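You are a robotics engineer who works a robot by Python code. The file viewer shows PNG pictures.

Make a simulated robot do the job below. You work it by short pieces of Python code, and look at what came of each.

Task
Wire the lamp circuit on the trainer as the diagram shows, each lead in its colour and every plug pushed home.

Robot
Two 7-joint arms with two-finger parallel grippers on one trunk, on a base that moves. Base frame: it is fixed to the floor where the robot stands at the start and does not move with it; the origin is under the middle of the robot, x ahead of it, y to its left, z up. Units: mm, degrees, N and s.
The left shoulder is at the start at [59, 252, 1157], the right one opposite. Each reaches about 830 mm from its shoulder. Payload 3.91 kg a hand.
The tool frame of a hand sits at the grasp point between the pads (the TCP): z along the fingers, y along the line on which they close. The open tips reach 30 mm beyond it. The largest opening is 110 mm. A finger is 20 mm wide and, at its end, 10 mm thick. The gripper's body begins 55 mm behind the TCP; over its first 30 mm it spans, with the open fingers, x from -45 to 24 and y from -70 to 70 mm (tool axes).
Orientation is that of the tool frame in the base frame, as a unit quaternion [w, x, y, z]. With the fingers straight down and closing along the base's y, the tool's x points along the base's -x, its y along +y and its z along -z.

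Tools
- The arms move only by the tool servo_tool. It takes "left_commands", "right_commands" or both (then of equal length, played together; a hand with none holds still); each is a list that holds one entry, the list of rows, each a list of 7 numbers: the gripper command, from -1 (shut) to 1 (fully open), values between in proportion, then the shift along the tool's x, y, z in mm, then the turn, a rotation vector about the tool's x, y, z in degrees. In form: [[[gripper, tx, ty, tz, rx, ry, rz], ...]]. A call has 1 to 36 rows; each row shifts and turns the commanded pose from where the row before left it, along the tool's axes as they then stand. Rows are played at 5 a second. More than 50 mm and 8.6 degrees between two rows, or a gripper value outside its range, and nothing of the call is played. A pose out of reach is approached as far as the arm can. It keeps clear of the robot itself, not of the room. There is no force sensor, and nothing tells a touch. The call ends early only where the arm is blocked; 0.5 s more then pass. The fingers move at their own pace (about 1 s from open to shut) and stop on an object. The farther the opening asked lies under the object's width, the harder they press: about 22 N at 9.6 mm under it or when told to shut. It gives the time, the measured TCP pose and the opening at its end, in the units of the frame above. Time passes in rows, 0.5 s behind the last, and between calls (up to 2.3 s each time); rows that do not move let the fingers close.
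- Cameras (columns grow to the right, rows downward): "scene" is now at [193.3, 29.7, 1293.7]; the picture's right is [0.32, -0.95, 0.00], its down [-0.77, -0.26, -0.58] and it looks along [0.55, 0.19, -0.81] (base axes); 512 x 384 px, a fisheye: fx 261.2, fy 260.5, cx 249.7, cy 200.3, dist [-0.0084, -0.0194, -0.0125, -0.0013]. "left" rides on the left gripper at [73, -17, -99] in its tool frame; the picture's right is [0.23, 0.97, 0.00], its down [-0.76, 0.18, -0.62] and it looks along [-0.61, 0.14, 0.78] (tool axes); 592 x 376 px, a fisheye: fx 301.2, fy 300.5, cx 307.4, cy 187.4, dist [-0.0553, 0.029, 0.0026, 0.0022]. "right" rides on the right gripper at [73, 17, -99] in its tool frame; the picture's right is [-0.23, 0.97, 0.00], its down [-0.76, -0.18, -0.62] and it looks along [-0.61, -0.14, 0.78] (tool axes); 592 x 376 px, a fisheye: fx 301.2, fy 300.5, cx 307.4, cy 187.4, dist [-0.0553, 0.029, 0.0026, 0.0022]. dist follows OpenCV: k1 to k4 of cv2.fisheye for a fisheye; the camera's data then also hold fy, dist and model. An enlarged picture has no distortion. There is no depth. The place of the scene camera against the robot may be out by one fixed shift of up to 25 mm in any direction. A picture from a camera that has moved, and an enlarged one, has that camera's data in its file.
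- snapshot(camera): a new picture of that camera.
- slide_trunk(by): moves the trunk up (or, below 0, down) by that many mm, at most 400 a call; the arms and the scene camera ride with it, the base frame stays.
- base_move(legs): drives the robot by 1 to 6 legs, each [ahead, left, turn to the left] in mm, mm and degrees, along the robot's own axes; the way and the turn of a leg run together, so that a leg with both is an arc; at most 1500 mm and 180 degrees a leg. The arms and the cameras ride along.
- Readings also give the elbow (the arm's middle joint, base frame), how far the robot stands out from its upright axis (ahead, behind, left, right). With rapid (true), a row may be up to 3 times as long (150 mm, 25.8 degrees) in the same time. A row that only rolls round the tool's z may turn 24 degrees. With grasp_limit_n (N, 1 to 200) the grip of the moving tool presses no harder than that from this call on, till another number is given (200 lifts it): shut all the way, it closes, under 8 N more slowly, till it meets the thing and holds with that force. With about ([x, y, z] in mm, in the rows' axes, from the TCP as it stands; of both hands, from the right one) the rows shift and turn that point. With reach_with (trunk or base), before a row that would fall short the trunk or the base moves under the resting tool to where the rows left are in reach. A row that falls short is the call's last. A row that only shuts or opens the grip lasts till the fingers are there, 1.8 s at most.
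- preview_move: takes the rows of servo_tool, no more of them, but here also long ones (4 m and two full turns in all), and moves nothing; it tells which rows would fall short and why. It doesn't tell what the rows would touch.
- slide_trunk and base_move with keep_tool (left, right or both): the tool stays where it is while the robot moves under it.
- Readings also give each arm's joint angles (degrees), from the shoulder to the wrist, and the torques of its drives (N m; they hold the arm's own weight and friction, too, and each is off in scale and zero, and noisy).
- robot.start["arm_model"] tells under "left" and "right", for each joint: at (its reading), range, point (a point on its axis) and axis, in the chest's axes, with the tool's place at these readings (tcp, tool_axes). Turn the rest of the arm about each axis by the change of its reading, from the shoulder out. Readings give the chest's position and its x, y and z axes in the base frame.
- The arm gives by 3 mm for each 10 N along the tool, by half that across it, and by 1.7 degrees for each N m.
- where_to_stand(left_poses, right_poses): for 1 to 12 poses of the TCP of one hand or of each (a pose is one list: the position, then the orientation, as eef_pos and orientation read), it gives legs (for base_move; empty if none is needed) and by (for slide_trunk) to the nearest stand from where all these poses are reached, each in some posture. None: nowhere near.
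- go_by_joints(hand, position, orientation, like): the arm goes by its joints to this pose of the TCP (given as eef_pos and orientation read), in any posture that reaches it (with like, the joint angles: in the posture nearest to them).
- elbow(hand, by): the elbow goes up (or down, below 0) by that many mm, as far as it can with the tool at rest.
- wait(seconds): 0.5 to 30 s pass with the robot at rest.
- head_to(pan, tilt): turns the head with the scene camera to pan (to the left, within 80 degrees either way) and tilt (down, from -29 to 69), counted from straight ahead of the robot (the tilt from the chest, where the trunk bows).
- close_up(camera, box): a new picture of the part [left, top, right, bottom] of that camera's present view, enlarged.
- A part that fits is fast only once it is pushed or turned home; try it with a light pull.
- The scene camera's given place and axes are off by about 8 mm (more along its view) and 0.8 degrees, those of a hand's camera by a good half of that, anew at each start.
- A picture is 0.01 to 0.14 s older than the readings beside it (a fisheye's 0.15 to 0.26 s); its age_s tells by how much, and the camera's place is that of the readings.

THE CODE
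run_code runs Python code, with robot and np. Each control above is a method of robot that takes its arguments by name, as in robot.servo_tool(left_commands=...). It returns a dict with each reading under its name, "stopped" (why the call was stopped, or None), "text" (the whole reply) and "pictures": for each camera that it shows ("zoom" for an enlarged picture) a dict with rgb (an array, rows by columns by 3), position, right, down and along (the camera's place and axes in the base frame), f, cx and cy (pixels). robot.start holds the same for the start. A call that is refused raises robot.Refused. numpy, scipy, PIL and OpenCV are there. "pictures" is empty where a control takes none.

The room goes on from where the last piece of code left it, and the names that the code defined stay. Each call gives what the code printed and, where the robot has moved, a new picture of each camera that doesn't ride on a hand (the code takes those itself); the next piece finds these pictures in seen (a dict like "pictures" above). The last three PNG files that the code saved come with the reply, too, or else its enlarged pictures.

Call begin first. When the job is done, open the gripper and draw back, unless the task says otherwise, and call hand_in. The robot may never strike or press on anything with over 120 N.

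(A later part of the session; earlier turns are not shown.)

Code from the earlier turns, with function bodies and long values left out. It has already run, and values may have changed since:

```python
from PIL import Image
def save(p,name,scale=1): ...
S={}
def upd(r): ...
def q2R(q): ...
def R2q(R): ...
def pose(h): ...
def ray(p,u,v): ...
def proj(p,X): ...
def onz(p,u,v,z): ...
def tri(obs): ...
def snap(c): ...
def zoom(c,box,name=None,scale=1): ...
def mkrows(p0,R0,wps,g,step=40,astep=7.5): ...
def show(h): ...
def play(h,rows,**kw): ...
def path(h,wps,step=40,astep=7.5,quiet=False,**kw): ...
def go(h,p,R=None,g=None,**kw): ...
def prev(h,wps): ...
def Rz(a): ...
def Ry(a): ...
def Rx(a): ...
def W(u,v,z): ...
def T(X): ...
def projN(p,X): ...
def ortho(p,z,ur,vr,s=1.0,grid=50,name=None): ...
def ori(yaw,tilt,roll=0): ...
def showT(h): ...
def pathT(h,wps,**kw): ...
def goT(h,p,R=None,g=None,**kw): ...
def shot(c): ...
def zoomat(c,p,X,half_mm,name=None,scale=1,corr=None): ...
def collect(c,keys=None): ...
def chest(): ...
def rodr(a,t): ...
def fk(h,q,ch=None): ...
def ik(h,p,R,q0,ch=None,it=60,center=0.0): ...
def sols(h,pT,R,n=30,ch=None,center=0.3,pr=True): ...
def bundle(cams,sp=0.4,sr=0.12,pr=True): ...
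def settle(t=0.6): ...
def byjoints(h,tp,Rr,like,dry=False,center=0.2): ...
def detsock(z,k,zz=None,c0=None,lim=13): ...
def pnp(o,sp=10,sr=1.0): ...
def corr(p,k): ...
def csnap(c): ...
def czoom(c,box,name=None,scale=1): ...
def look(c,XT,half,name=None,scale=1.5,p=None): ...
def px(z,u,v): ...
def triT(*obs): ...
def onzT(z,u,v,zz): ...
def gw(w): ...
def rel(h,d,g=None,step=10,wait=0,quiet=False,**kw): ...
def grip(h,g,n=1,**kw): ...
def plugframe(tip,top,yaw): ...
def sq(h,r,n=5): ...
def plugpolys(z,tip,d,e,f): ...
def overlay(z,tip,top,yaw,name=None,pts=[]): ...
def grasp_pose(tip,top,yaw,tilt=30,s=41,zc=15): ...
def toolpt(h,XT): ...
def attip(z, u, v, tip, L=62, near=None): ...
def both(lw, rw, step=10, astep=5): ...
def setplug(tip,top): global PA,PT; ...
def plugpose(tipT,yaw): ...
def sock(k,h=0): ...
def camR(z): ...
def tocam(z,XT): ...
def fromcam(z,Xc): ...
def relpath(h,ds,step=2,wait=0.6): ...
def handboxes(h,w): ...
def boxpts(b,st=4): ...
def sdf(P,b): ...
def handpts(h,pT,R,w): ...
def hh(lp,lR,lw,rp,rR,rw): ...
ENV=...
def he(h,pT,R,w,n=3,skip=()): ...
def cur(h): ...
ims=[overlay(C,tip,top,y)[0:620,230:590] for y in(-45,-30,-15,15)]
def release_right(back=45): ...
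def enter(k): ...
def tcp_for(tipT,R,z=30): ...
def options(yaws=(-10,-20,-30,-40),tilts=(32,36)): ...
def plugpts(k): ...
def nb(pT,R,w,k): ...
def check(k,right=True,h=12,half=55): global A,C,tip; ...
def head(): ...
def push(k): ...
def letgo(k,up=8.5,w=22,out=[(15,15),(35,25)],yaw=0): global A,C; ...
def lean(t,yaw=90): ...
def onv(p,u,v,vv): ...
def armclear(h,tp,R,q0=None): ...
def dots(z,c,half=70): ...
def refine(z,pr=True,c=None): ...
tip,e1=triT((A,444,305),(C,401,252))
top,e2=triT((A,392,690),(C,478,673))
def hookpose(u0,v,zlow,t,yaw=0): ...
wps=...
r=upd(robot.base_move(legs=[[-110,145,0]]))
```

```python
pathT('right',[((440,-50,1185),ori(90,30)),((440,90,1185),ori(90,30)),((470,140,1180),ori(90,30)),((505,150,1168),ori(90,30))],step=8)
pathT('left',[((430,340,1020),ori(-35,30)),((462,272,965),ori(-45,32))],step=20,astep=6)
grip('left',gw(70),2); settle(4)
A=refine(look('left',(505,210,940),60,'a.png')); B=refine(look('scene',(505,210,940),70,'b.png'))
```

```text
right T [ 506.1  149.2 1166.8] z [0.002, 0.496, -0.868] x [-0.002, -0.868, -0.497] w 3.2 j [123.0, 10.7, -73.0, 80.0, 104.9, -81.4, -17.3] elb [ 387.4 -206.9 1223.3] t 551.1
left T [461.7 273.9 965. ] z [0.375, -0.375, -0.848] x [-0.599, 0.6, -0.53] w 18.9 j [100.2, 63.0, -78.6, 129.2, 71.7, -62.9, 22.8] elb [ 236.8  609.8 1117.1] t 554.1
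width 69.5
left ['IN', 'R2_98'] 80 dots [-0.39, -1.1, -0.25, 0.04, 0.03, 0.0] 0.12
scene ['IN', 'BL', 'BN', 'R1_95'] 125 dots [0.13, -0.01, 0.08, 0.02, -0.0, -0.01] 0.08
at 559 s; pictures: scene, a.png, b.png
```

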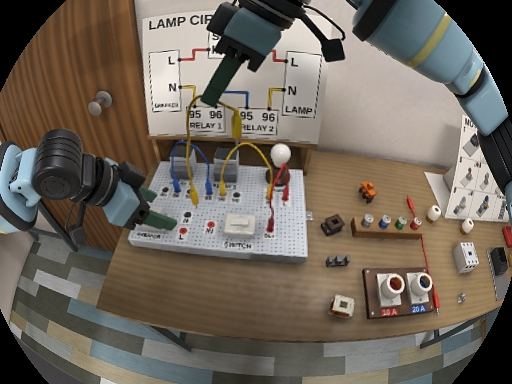

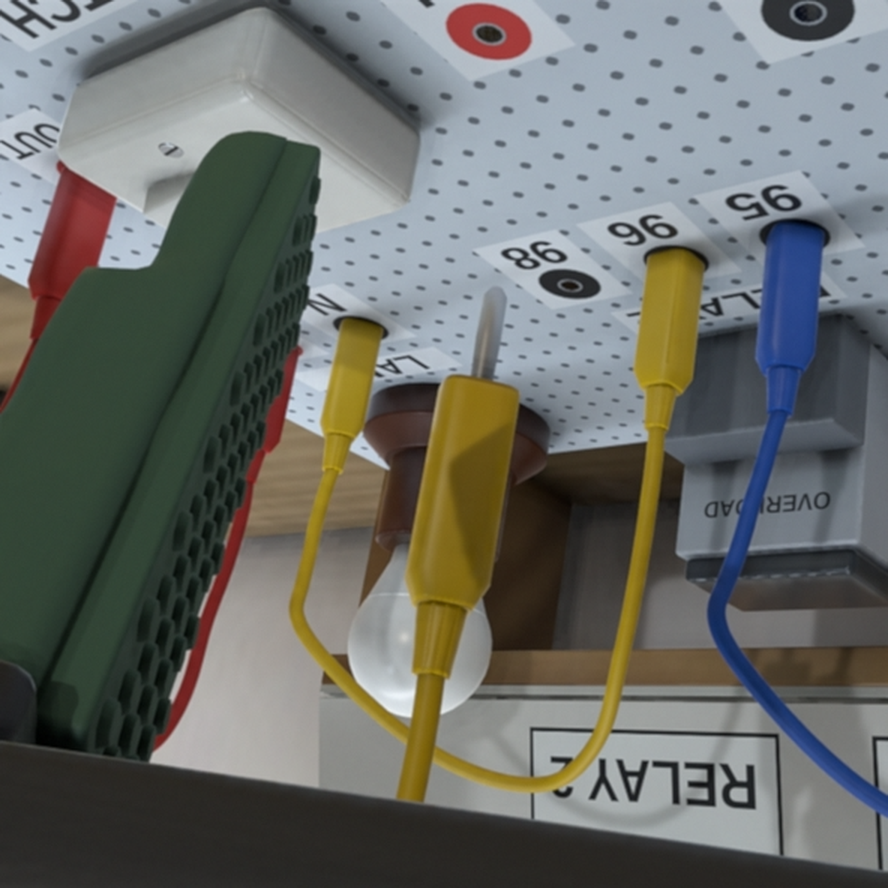

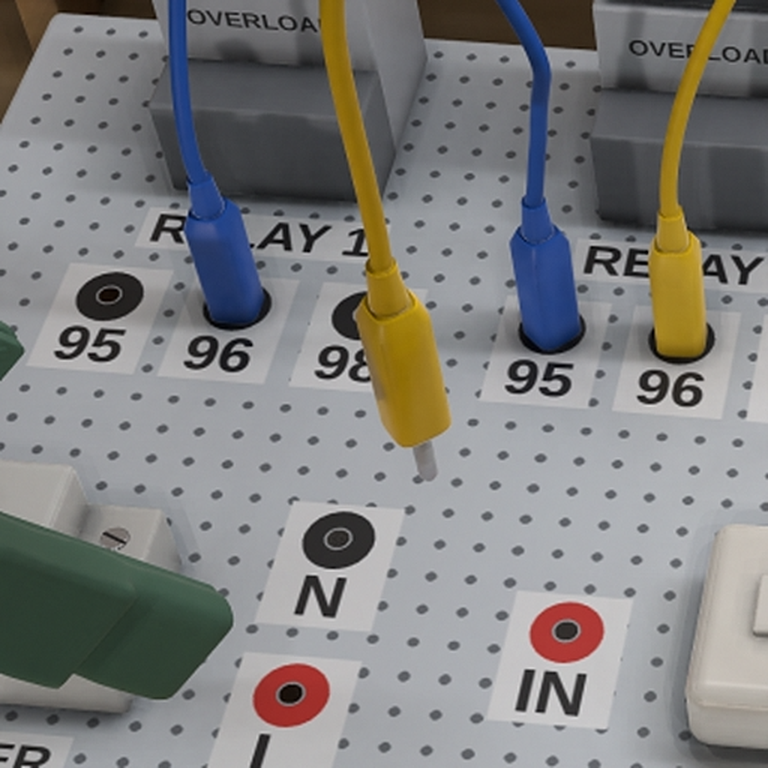

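```python
tip=triT((A,496,288),(B,430,479)); top=triT((A,430,673),(B,381,266)); print(tip,top,np.linalg.norm(tip-top))
ims=[]
for yaw in (-55,-45,-35):
    a=overlay(A,tip,top,yaw)[260:700,370:570]; b=overlay(B,tip,top,yaw)[160:600,310:510]; ims.append(np.vstack([a,b]))
Image.fromarray(np.hstack(ims)).save('o.png')
settle(1.3)
A=refine(look('left',(505,210,940),60)); overlay(A,tip,top,-45,'a.png');
```

```text
Traceback (most recent call last):
  File "code124", line 1, in <module>
    tip=triT((A,496,288),(B,430,479)); top=triT((A,430,673),(B,381,266)); print(tip,top,np.linalg.norm(tip-top))
                                                                                                       ~~~^~~~
TypeError: unsupported operand type(s) for -: 'tuple' and 'tuple'
at 559 s; pictures: none, as the robot has not moved
```

```python
print(tip,top); tip=tip[0]; top=top[0]; print(np.linalg.norm(tip-top))
ims=[]
for yaw in (-55,-45,-35):
    a=overlay(A,tip,top,yaw)[260:700,370:570]; b=overlay(B,tip,top,yaw)[160:600,310:510]; ims.append(np.vstack([a,b]))
Image.fromarray(np.hstack(ims)).save('o.png')
settle(1.3)
A=refine(look('left',(505,210,940),60)); overlay(A,tip,top,-45,'a.png');
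```

```text
(array([505.9, 208.6, 910.7]), [0.2, 0.2]) (array([505.9, 208.7, 972.6]), [0.2, 0.2])
61.933214384800195
left ['IN', 'R2_98'] 81 dots [-0.38, -1.09, -0.27, 0.04, 0.03, 0.0] 0.12
at 560 s; pictures: scene, o.png, a.png
```

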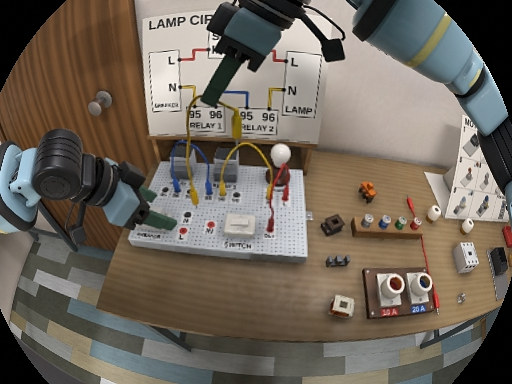

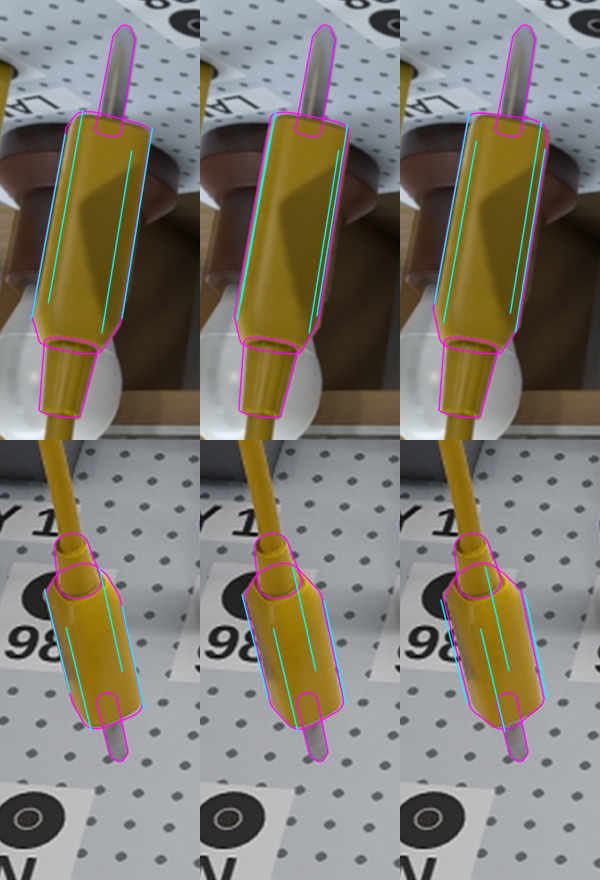

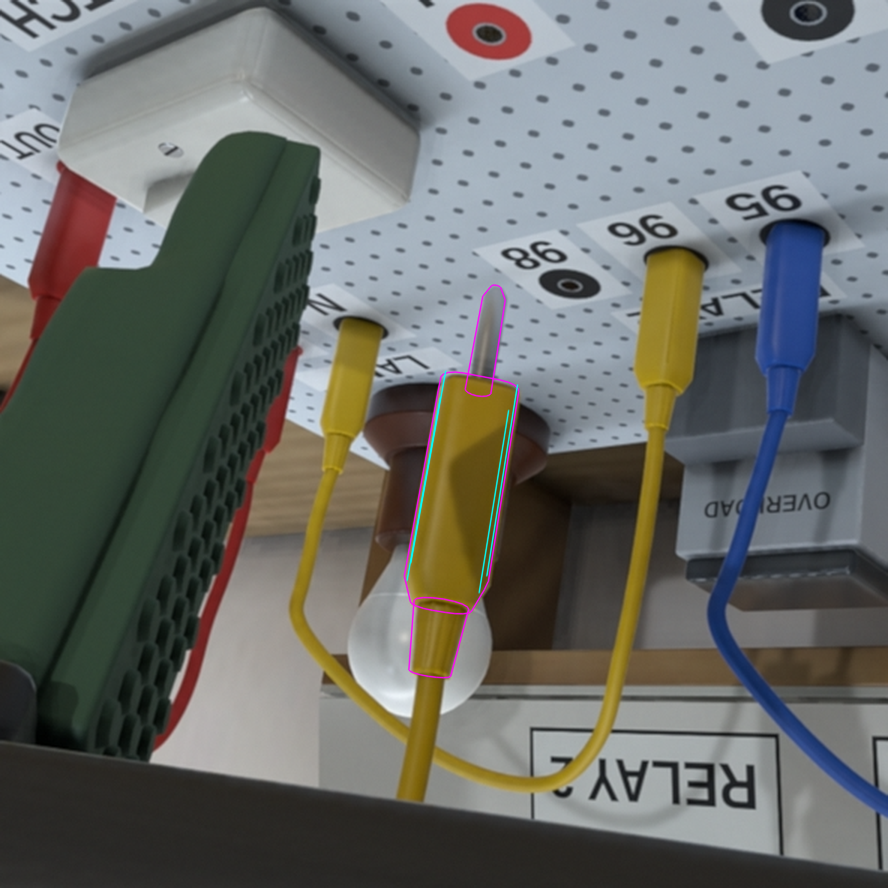

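```python
ENV['lever']=[(490,516),(313,345),(880,894)]
gp,gR,e=grasp_pose(tip,top,-46,35,s=35.5,zc=22)
print(gp,he('left',gp,gR,34,3),he('left',gp-e*35,gR,34,2))
pathT('left',[(gp-e*35,gR,gw(36))],step=10); pathT('left',[(gp,gR)],step=6); settle(0.8); showT('left')
A=refine(look('left',tip+[0,0,30],50)); overlay(A,tip,top,-47,'a.png'); print(toolpt('left',tip),toolpt('left',top))
```

```text
[497.2 217.7 964.2] [(57.8, 'tip', 'archB'), (67.1, 'tip', 'archY1'), (67.2, 'tip', 'switch')] [(59.7, 'tip', 'breaker'), (70.2, 'tip', 'lever')]
left T [472.6 241.7 964.5] z [0.397, -0.412, -0.82] x [-0.57, 0.589, -0.572] w 35.9 j [99.1, 58.2, -78.3, 127.7, 67.9, -61.5, 25.7] elb [ 258.4  593.2 1105.3] t 561.6
left T [497.2 216.7 964.5] z [0.398, -0.411, -0.82] x [-0.569, 0.591, -0.572] w 35.9 j [99.6, 52.0, -78.2, 122.3, 67.3, -62.7, 25.9] elb [ 285.8  570.8 1096.3] t 563.2
left T [497.2 216.7 964.5] z [0.398, -0.411, -0.82] x [-0.569, 0.591, -0.572] w 35.9 j [99.6, 52.0, -78.2, 122.2, 67.3, -62.6, 25.9] elb [ 285.8  570.8 1096.3] t 564.0
left ['IN'] 114 dots [-0.35, 0.02, -1.13, -0.03, 0.02, -0.02] 0.12
[21.   0.5 51. ] [-14.4   0.7   0.1]
at 564 s; pictures: scene, a.png
```

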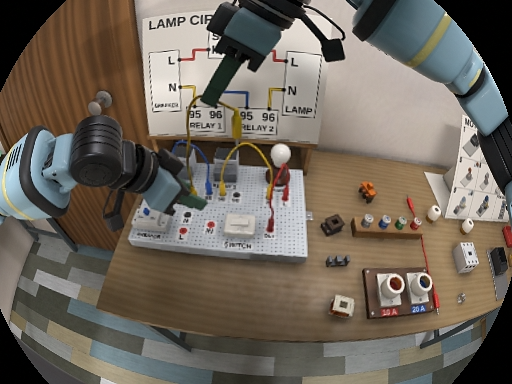

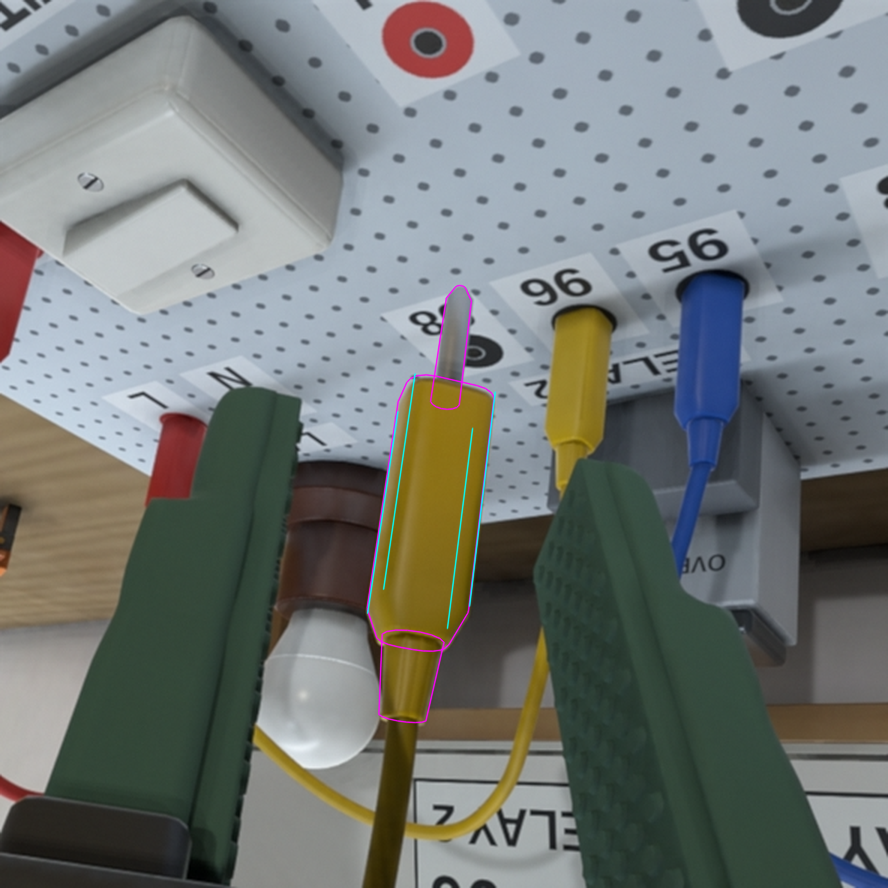

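```python
ENV['archR']=[(488,612),(25,75),(893,1002)]
grip('left',gw(18),2); grip('left',-1,2)
R=ori(90,30)
wps=[((500,130,1135),R),((478,108,1095),R),((455,102,1050),R)]
for p,R_ in wps: print(he('right',p,R_,3,2),hh(*cur('left')[:2],12,np.array(p),R_,3)[:1])
pathT('right',wps,step=8); settle(1.5); showT('left')
A=refine(look('left',tip+[0,0,28],50,'a.png')); C=refine(look('right',tip+[0,0,28],55,'c.png'))
```

```text
width 17.6
width 11.0
[(119.0, 'tip', 'archR'), (139.6, 'tip', 'archY1')] [(62.4, 'box', 'tip')]
[(73.4, 'tip', 'archR'), (126.4, 'tip', 'archY1')] [(67.2, 'box', 'tip')]
[(43.2, 'tip', 'archR'), (117.1, 'body', 'archY1')] [(51.5, 'body', 'tip')]
right T [ 454.8  104.1 1047.5] z [0.002, 0.505, -0.863] x [-0.003, -0.863, -0.505] w 3.2 j [112.3, 23.9, -77.1, 105.2, 95.5, -72.0, -9.1] elb [ 379.4 -283.9 1148.2] t 569.6
left T [497.2 216.7 964.4] z [0.397, -0.412, -0.82] x [-0.569, 0.591, -0.572] w 10.9 j [99.4, 52.0, -78.3, 122.1, 67.2, -62.5, 25.9] elb [ 281.7  569.3 1101.3] t 571.2
left ['IN'] 117 dots [-0.4, -0.03, -1.07, -0.02, 0.01, -0.02] 0.12
right ['BN', 'R1_95'] 101 dots [0.4, 0.09, -0.76, 0.03, -0.01, 0.01] 0.1
at 571 s; pictures: scene, a.png, c.png
```

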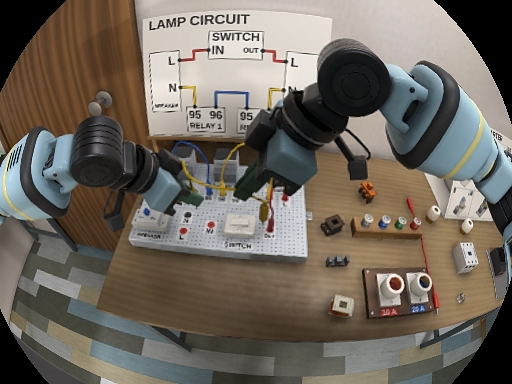

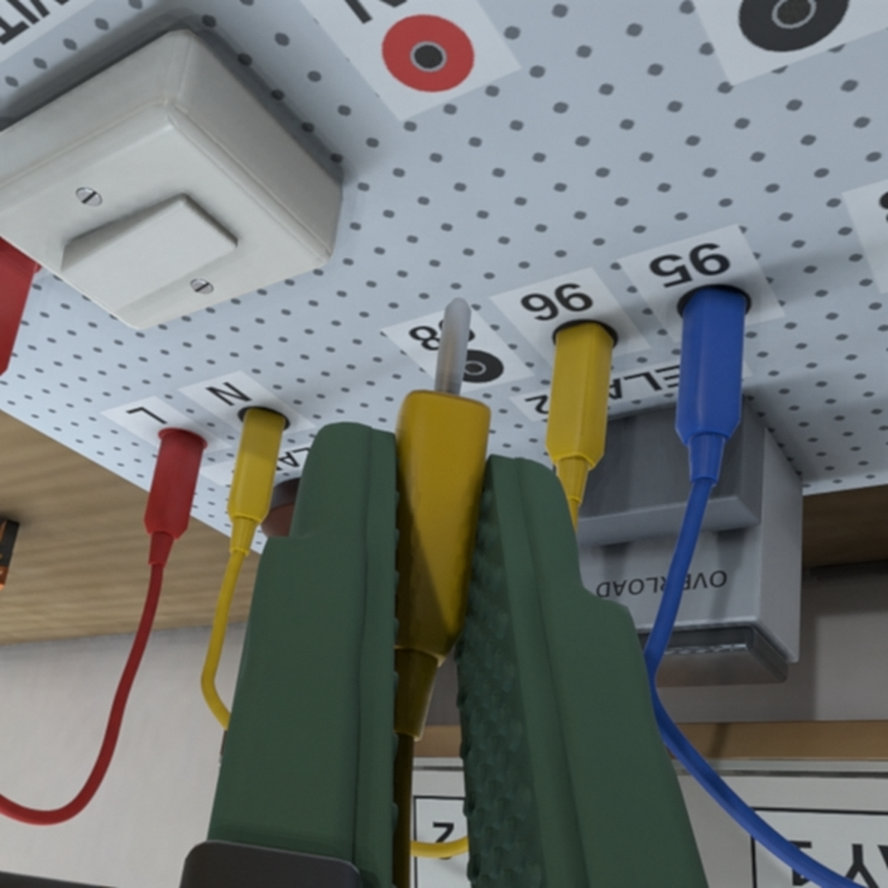

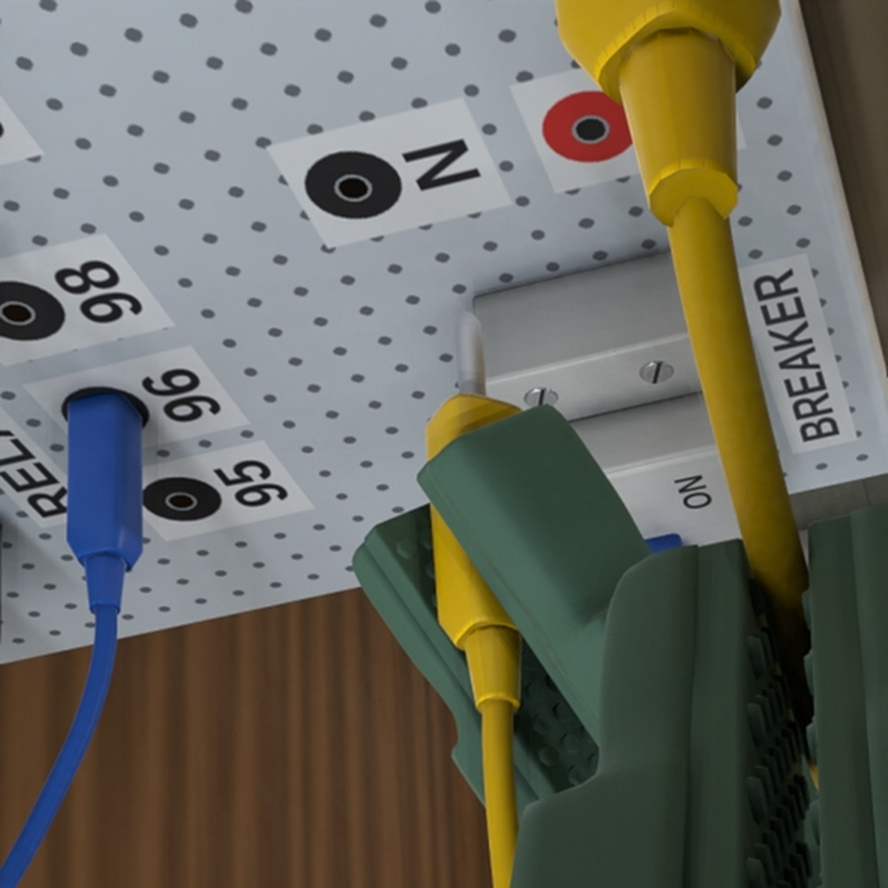

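```python
r1=triT((A,459,298),(C,467,313)); r2=triT((A,408,733),(C,498,703)); print(r1,r2); tip,top=r1[0],r2[0]; print(np.linalg.norm(tip-top))
setplug(tip,top); TC=tocam(A,tip); TC2=tocam(A,top)
overlay(A,tip,top,-46,'a.png'); overlay(C,tip,top,-46,'c.png')
k='R1_95'
for yaw in (0,-10,-20,-30):
    p,R=plugpose(sock(k,-18.5),yaw); p2,_=plugpose(sock(k,10),yaw)
    print(yaw,p,nb(p,R,12,'R1_96'),nb(p,R,20,'R1_96'),he('left',p,R,20,5),ik('left',W(*p),R,S['left_joint angles'])[1:3])
for rp,t in [((540,205,1025),30),((535,215,1020),28)]:
    print(he('right',rp,ori(90,t),3,3),hh(*plugpose(sock(k,10),-20),12,np.array(rp),ori(90,t),3),ik('right',W(*rp),ori(90,t),S['right_joint angles'])[1:3])
```

```text
(array([505. , 209. , 910.4]), [0.1, 0.1]) (array([505.2, 209.8, 972.3]), [0.4, 0.4])
61.958100888895714
PT [21.9  0.2 50.6] PA [0.566, -0.013, 0.824] angle 34.5
0 [591.1 318.1 884.6] (2.7, 'mid') (-1.3, 'mid') [(-3.3, 'fbase', 'archB'), (-2.0, 'mid', 'plugR1_96'), (5.0, 'tip', 'board'), (21.7, 'tip', 'relay1'), (22.0, 'cam', 'lever')] (np.float64(8.482482397776026e-07), np.float64(38.70153928734646))
-10 [591.1 319.9 884.6] (2.8, 'mid') (-0.7, 'mid') [(-2.2, 'mid', 'plugR1_96'), (-0.1, 'mid', 'archB'), (5.0, 'tip', 'board'), (20.8, 'cam', 'lever'), (21.1, 'tip', 'relay1')] (np.float64(2.844103148305325e-05), np.float64(38.99795849378236))
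-20 [591.4 321.8 884.6] (3.0, 'mid') (0.9, 'mid') [(-1.7, 'mid', 'plugR1_96'), (2.2, 'mid', 'archB'), (5.0, 'tip', 'board'), (19.2, 'tip', 'relay1'), (20.6, 'cam', 'breaker')] (np.float64(1.7660350215895045e-05), np.float64(40.36373506661987))
-30 [592.  323.5 884.6] (3.9, 'tip') (1.0, 'tip') [(-0.2, 'tip', 'plugR1_96'), (5.0, 'tip', 'board'), (5.9, 'mid', 'archB'), (16.3, 'tip', 'relay1'), (20.2, 'cam', 'breaker')] (np.float64(3.1549908042119584e-05), np.float64(42.75444813752654))
[(38.0, 'mid', 'archB'), (43.5, 'mid', 'archY1'), (44.3, 'cam', 'archR')] [(37.0, 'body', 'tip'), (49.7, 'body', 'mid'), (50.6, 'body', 'mid')] (np.float64(0.00016815683902710336), np.float64(25.0484081794636))
[(41.0, 'mid', 'archB'), (44.3, 'cam', 'archR'), (49.0, 'fbase', 'archY1')] [(26.7, 'body', 'tip'), (27.8, 'body', 'tip'), (38.9, 'body', 'mid')] (np.float64(0.000248959109776213), np.float64(22.835625402345563))
at 571 s; pictures: a.png, c.png
```

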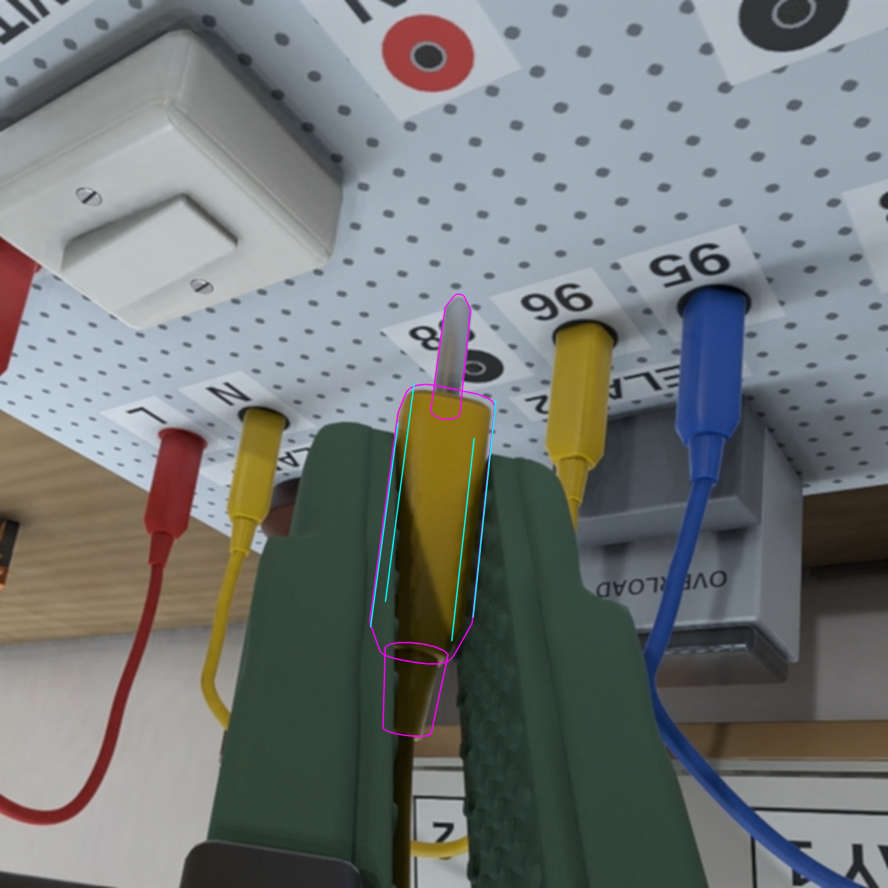

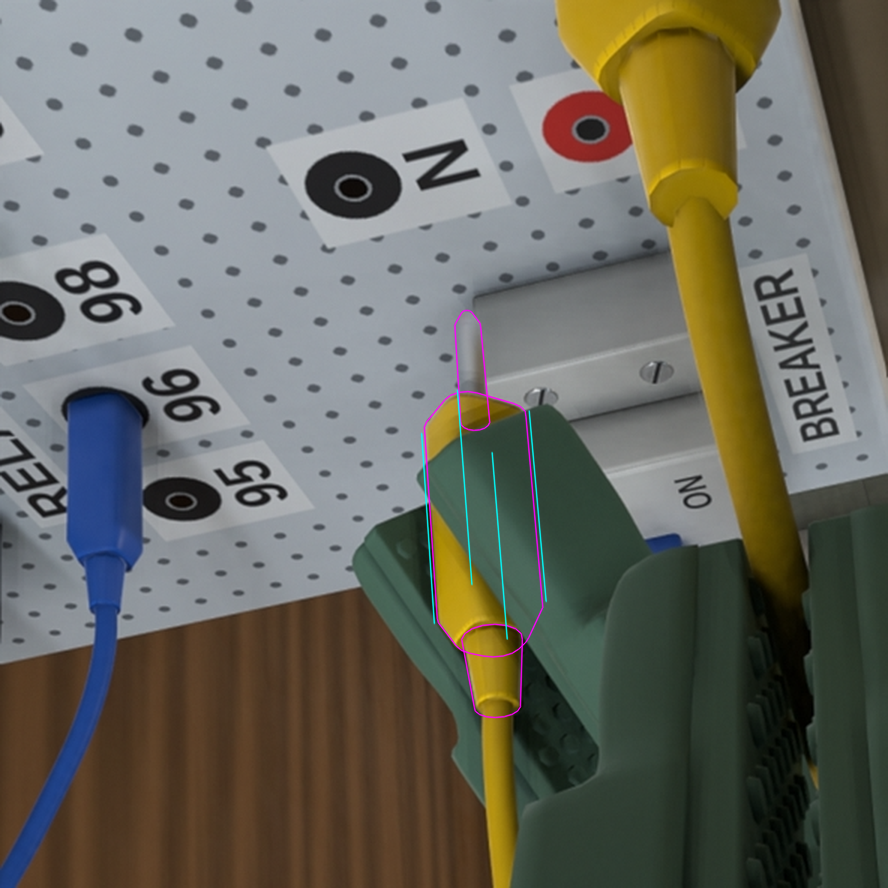

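```python
yaw=-27
lw=[plugpose((525,268,922),-38),plugpose((570,322,912),yaw),plugpose((599,326,885),yaw),plugpose(sock(k,11)+[0,1,0],yaw)]
Rr=ori(90,30); rw=[((478,160,1058),Rr),((518,207,1048),Rr),((535,210,1032),Rr),((538,208,1025),Rr)]
for (a,Ra),(b,Rb) in zip(lw,rw): print(he('left',a,Ra,12,2),he('right',b,Rb,3,1),hh(a,Ra,12,np.array(b),Rb,3)[:1])
both(lw,rw,step=8); settle(1.0)
check(k,h=20)
```

```text
[(46.0, 'tip', 'archB'), (63.2, 'tip', 'lever')] [(77.7, 'cam', 'archR')] [(41.6, 'body', 'tip')]
[(17.4, 'tip', 'archB'), (53.6, 'tip', 'relay1')] [(66.3, 'tip', 'archB')] [(37.6, 'body', 'tip')]
[(8.8, 'mid', 'archB'), (22.9, 'tip', 'relay1')] [(45.6, 'mid', 'archB')] [(40.9, 'body', 'tip')]
[(2.7, 'mid', 'archB'), (4.9, 'tip', 'plugR1_96')] [(39.8, 'mid', 'archB')] [(42.2, 'body', 'tip')]
left T [592.3 326.1 914.6] z [0.51, -0.247, -0.824] x [-0.731, 0.379, -0.567] w 10.9 j [94.8, 54.3, -78.8, 103.2, 62.8, -56.1, 25.7] elb [ 269.2  578.6 1092.9] t 576.7
right T [ 535.8  207.6 1025.6] z [-0.004, 0.501, -0.865] x [0.005, -0.865, -0.501] w 3.2 j [111.7, 1.9, -79.5, 70.6, 95.4, -71.1, -23.4] elb [ 392.8 -157.4 1148.1] t 576.7
left ['R1_98', 'R1_95'] 90 dots [-0.42, 0.42, -0.77, -0.03, -0.01, 0.09] 0.24
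tip-socket (rigid grasp) [ 0.8  1.8 10.1] torques [15.45, 2.81, 6.89, 2.46, -0.49, 0.31, -0.13]
right [] 57 dots [0.35, 1.21, -0.4, -0.03, -0.03, -0.0] 0.14
at 578 s; pictures: scene, a.png, c.png
```

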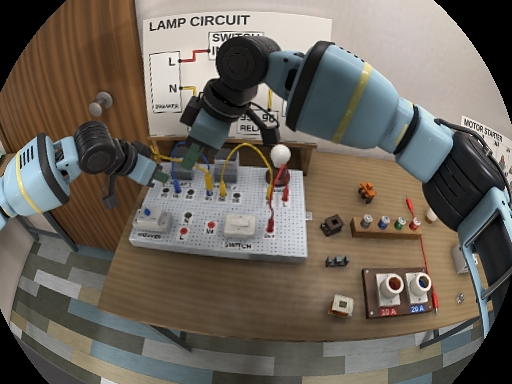

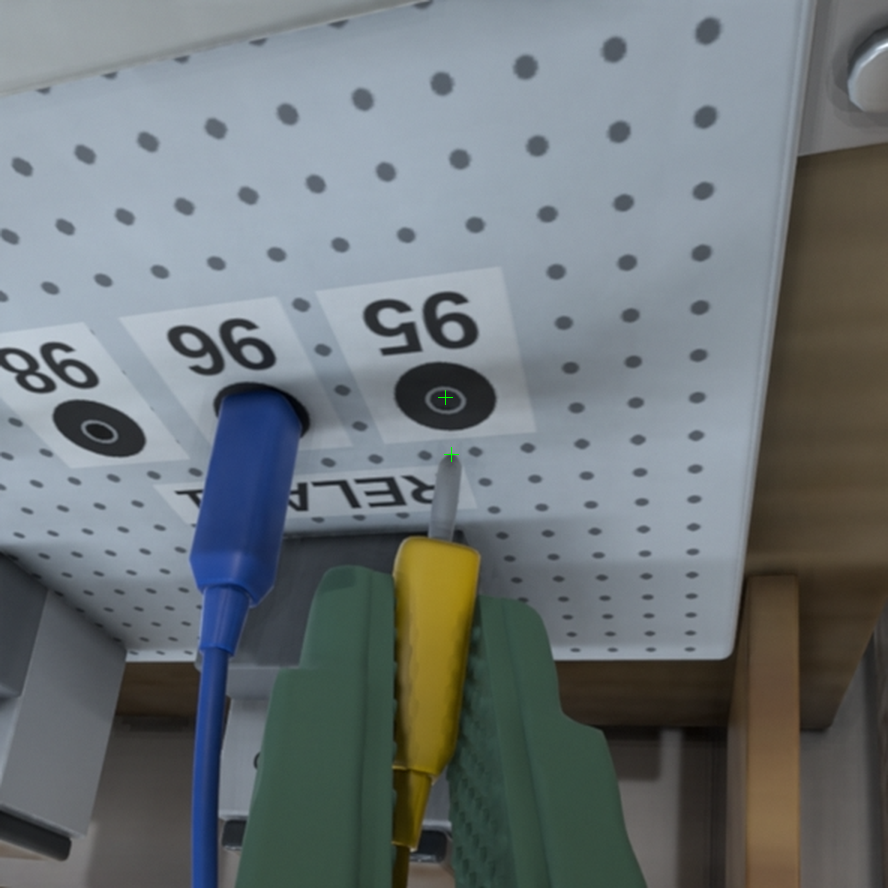

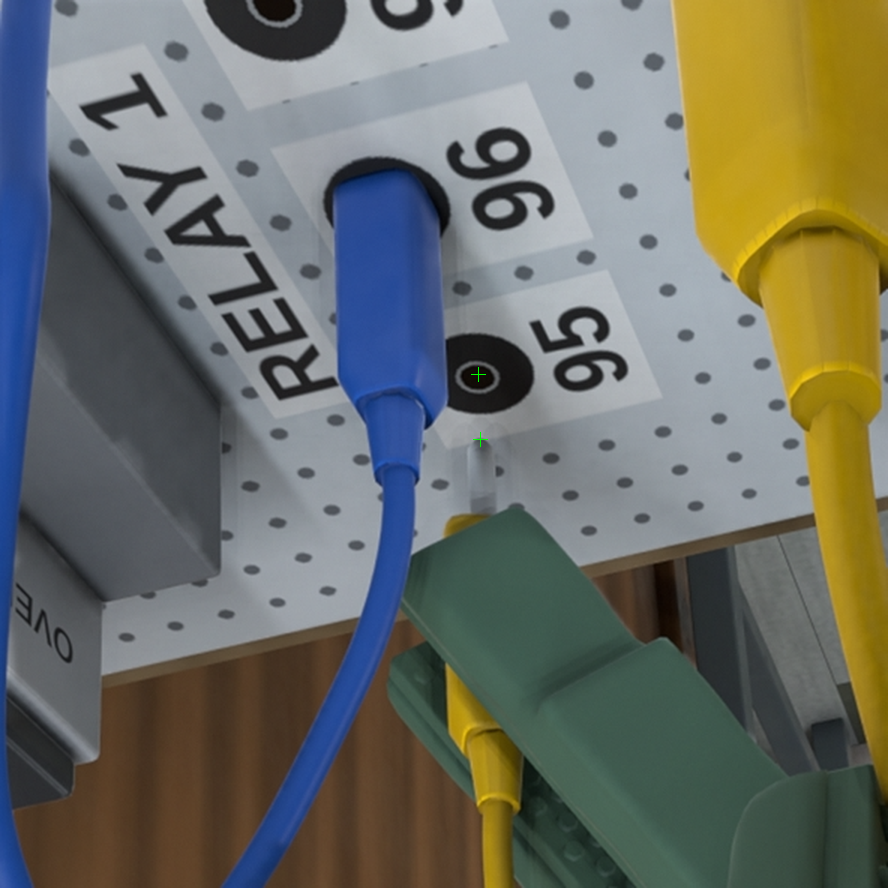

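```python
enter(k)
```

```text
left T [591.9 323.1 907.5] z [0.51, -0.247, -0.824] x [-0.731, 0.379, -0.567] w 10.9 j [94.0, 53.9, -79.0, 103.0, 61.9, -55.5, 26.1] elb [ 269.4  578.8 1086.5] t 579.6
left ['R1_98'] 78 dots [1.15, -0.23, 0.61, 0.01, 0.04, 0.09] 0.23
tip-socket (rigid grasp) [ 0.5 -0.3  3. ] torques [15.34, 2.74, 6.73, 2.65, -0.48, 0.28, -0.13]
left T [591.7 323.1 899.9] z [0.51, -0.248, -0.824] x [-0.73, 0.381, -0.567] w 10.9 j [93.2, 53.9, -79.2, 102.8, 61.0, -54.7, 26.3] elb [ 269.6  579.6 1081.4] t 581.4
left ['R1_98'] 75 dots [-0.11, 0.04, -0.3, -0.04, 0.03, 0.01] 0.22
tip-socket (rigid grasp) [-0.  -0.1 -4.7] torques [14.76, 2.56, 6.52, 2.88, -0.27, 0.2, -0.11]
right [] 55 dots [0.17, 1.13, -0.15, -0.03, -0.04, -0.01] 0.15
at 581 s; pictures: scene, a.png, c.png
```

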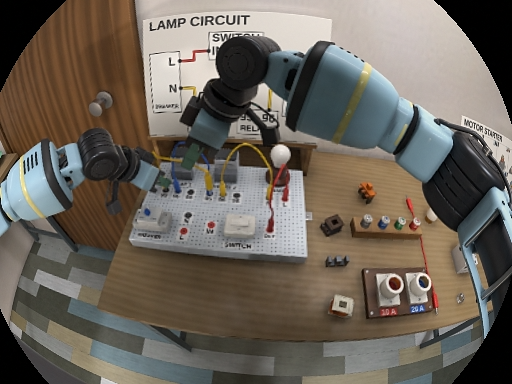

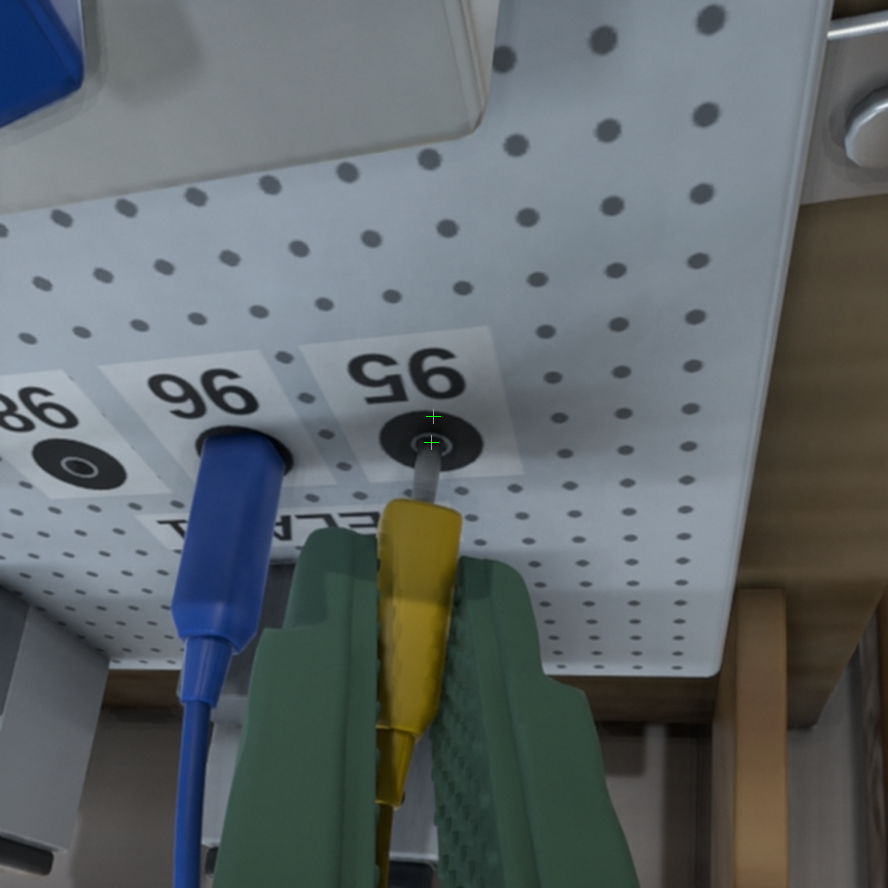

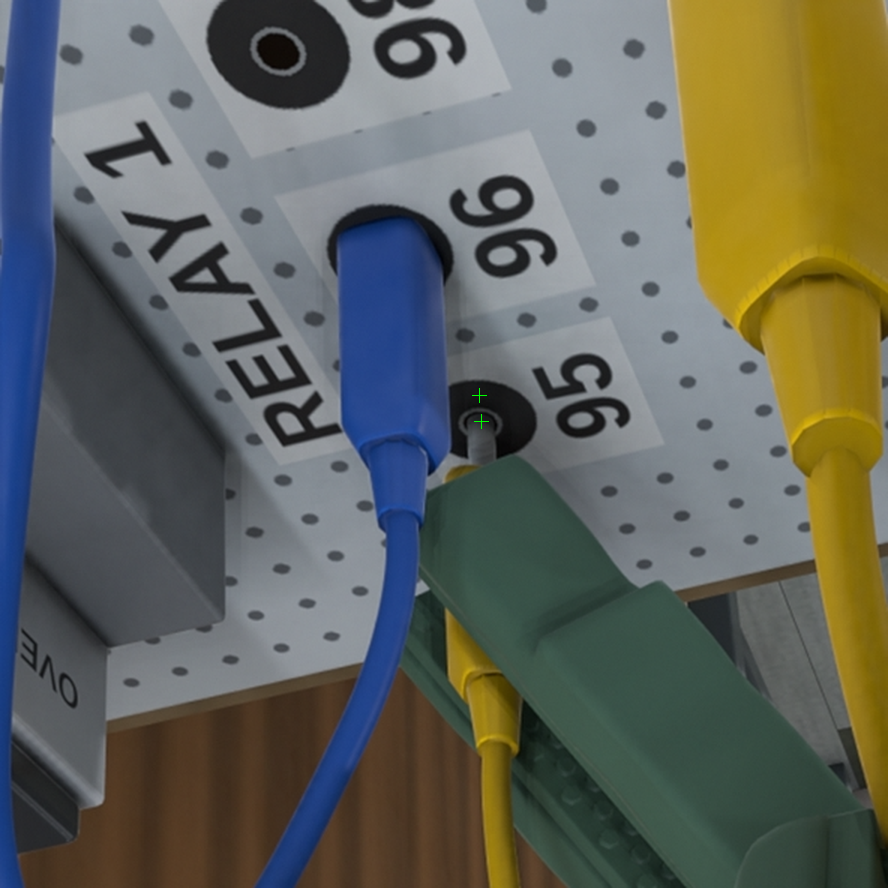

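```python
push(k); print(he('left',*cur('left')[:2],12,6))
```

```text
left T [589.6 323.3 888.7] z [0.521, -0.25, -0.816] x [-0.724, 0.377, -0.577] w 10.9 j [91.7, 53.8, -79.2, 102.2, 59.7, -53.1, 26.4] elb [ 269.   578.2 1076.4] t 584.3
left ['R1_98'] 58 dots [0.56, -0.81, 0.44, 0.04, 0.1, -0.04] 0.23
tip-socket (rigid grasp) [  0.1  -0.  -14.7] torques [9.36, 2.22, 2.09, 1.92, 0.03, -0.5, -0.1]
w 10.9
left T [591.6 323.9 885.2] z [0.518, -0.251, -0.817] x [-0.726, 0.377, -0.576] w 10.9 j [91.3, 53.6, -79.3, 101.9, 59.4, -52.7, 26.3] elb [ 268.5  575.8 1076.7] t 585.8
left ['R1_98'] 59 dots [-0.6, 0.11, -0.1, -0.03, 0.04, 0.08] 0.22
tip-socket (rigid grasp) [  0.1   0.  -18.5] torques [9.2, 2.36, 1.99, 1.84, -0.05, -0.53, -0.14]
left T [591.6 323.9 885.2] z [0.518, -0.253, -0.817] x [-0.726, 0.376, -0.576] w 10.9 j [91.3, 53.6, -79.2, 101.7, 59.6, -52.6, 26.2] elb [ 268.5  575.8 1076.7] t 586.9
left ['R1_98'] 59 dots [-0.55, 0.09, -0.06, -0.03, 0.04, 0.08] 0.21
tip-socket (rigid grasp) [  0.2   0.  -18.6] torques [8.09, 2.14, 1.16, 1.06, -0.16, -0.58, -0.15]
right ['R1_98'] 51 dots [0.51, -0.75, 0.82, 0.02, -0.0, -0.01] 0.18
[(3.7, 'mid', 'plugR1_96'), (5.7, 'tip', 'board'), (5.9, 'mid', 'archB'), (17.8, 'tip', 'relay1'), (19.5, 'cam', 'breaker'), (22.1, 'cam', 'lever')]
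at 587 s; pictures: scene, a.png, c.png
```

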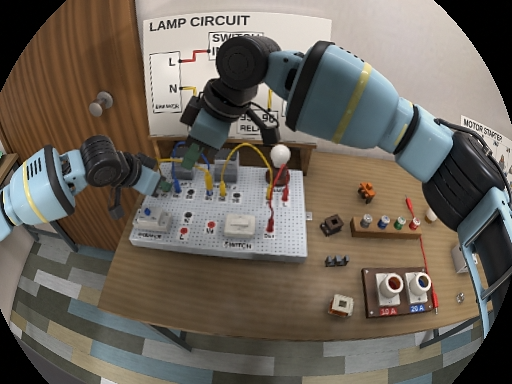

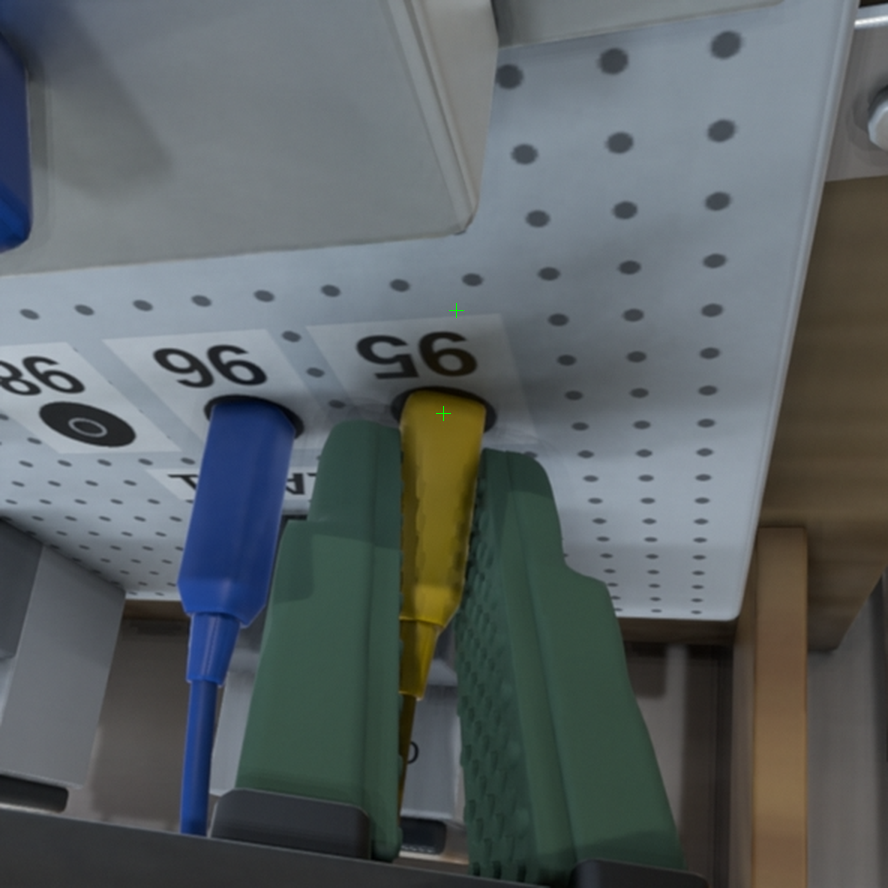

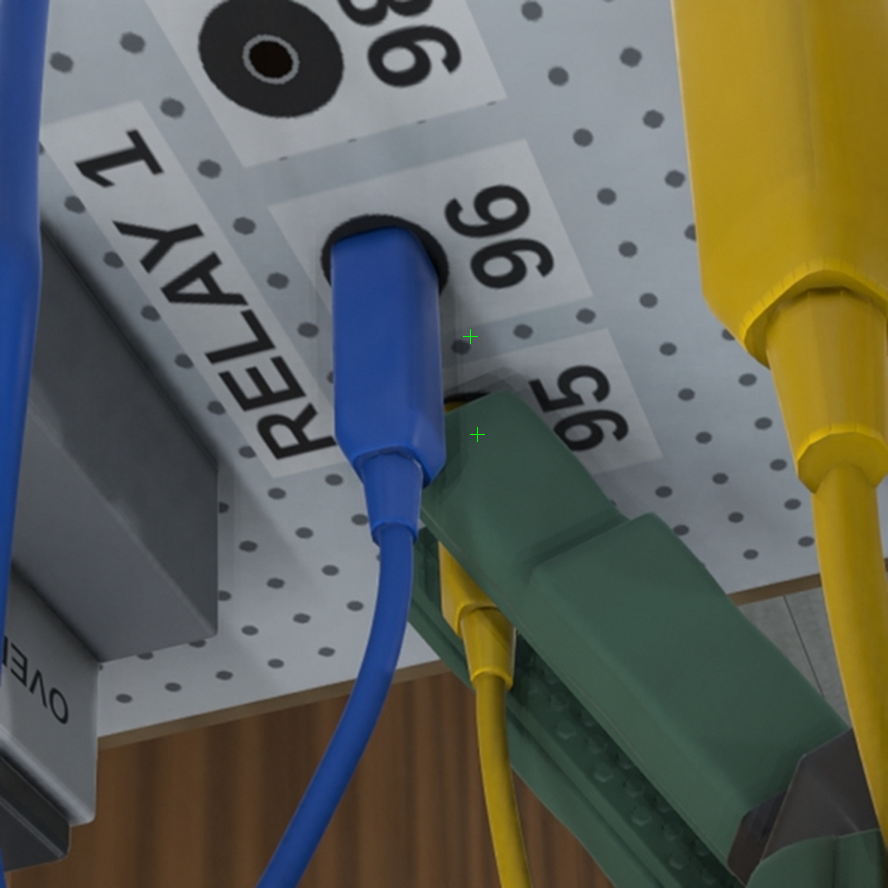

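```python
letgo(k,w=17.5,out=[(14,16),(30,36)],yaw=-27)
B=refine(look('scene',(560,260,940),120,'b.png'))
```

```text
left T [591.9 323.9 885.2] z [0.513, -0.251, -0.821] x [-0.729, 0.378, -0.571] w 10.9 j [91.4, 53.6, -79.1, 101.9, 59.8, -53.1, 26.2] elb [ 266.2  579.7 1077.5] t 588.3
width 16.8
left T [551.6 343.8 937.3] z [0.512, -0.25, -0.822] x [-0.731, 0.376, -0.569] w 16.8 j [95.3, 62.2, -77.8, 113.3, 63.8, -57.6, 27.9] elb [ 233.6  608.4 1102.6] t 592.6
left ['R1_98'] 85 dots [1.19, -0.37, -0.04, 0.04, 0.02, 0.06] 0.17
right [] 57 dots [-0.52, 0.32, 0.12, -0.02, -0.02, -0.05] 0.13
scene ['IN', 'BL', 'BN', 'R1_98'] 64 dots [0.09, 0.0, 0.11, 0.01, 0.01, 0.01] 0.08
at 593 s; pictures: scene, a.png, c.png, b.png
```

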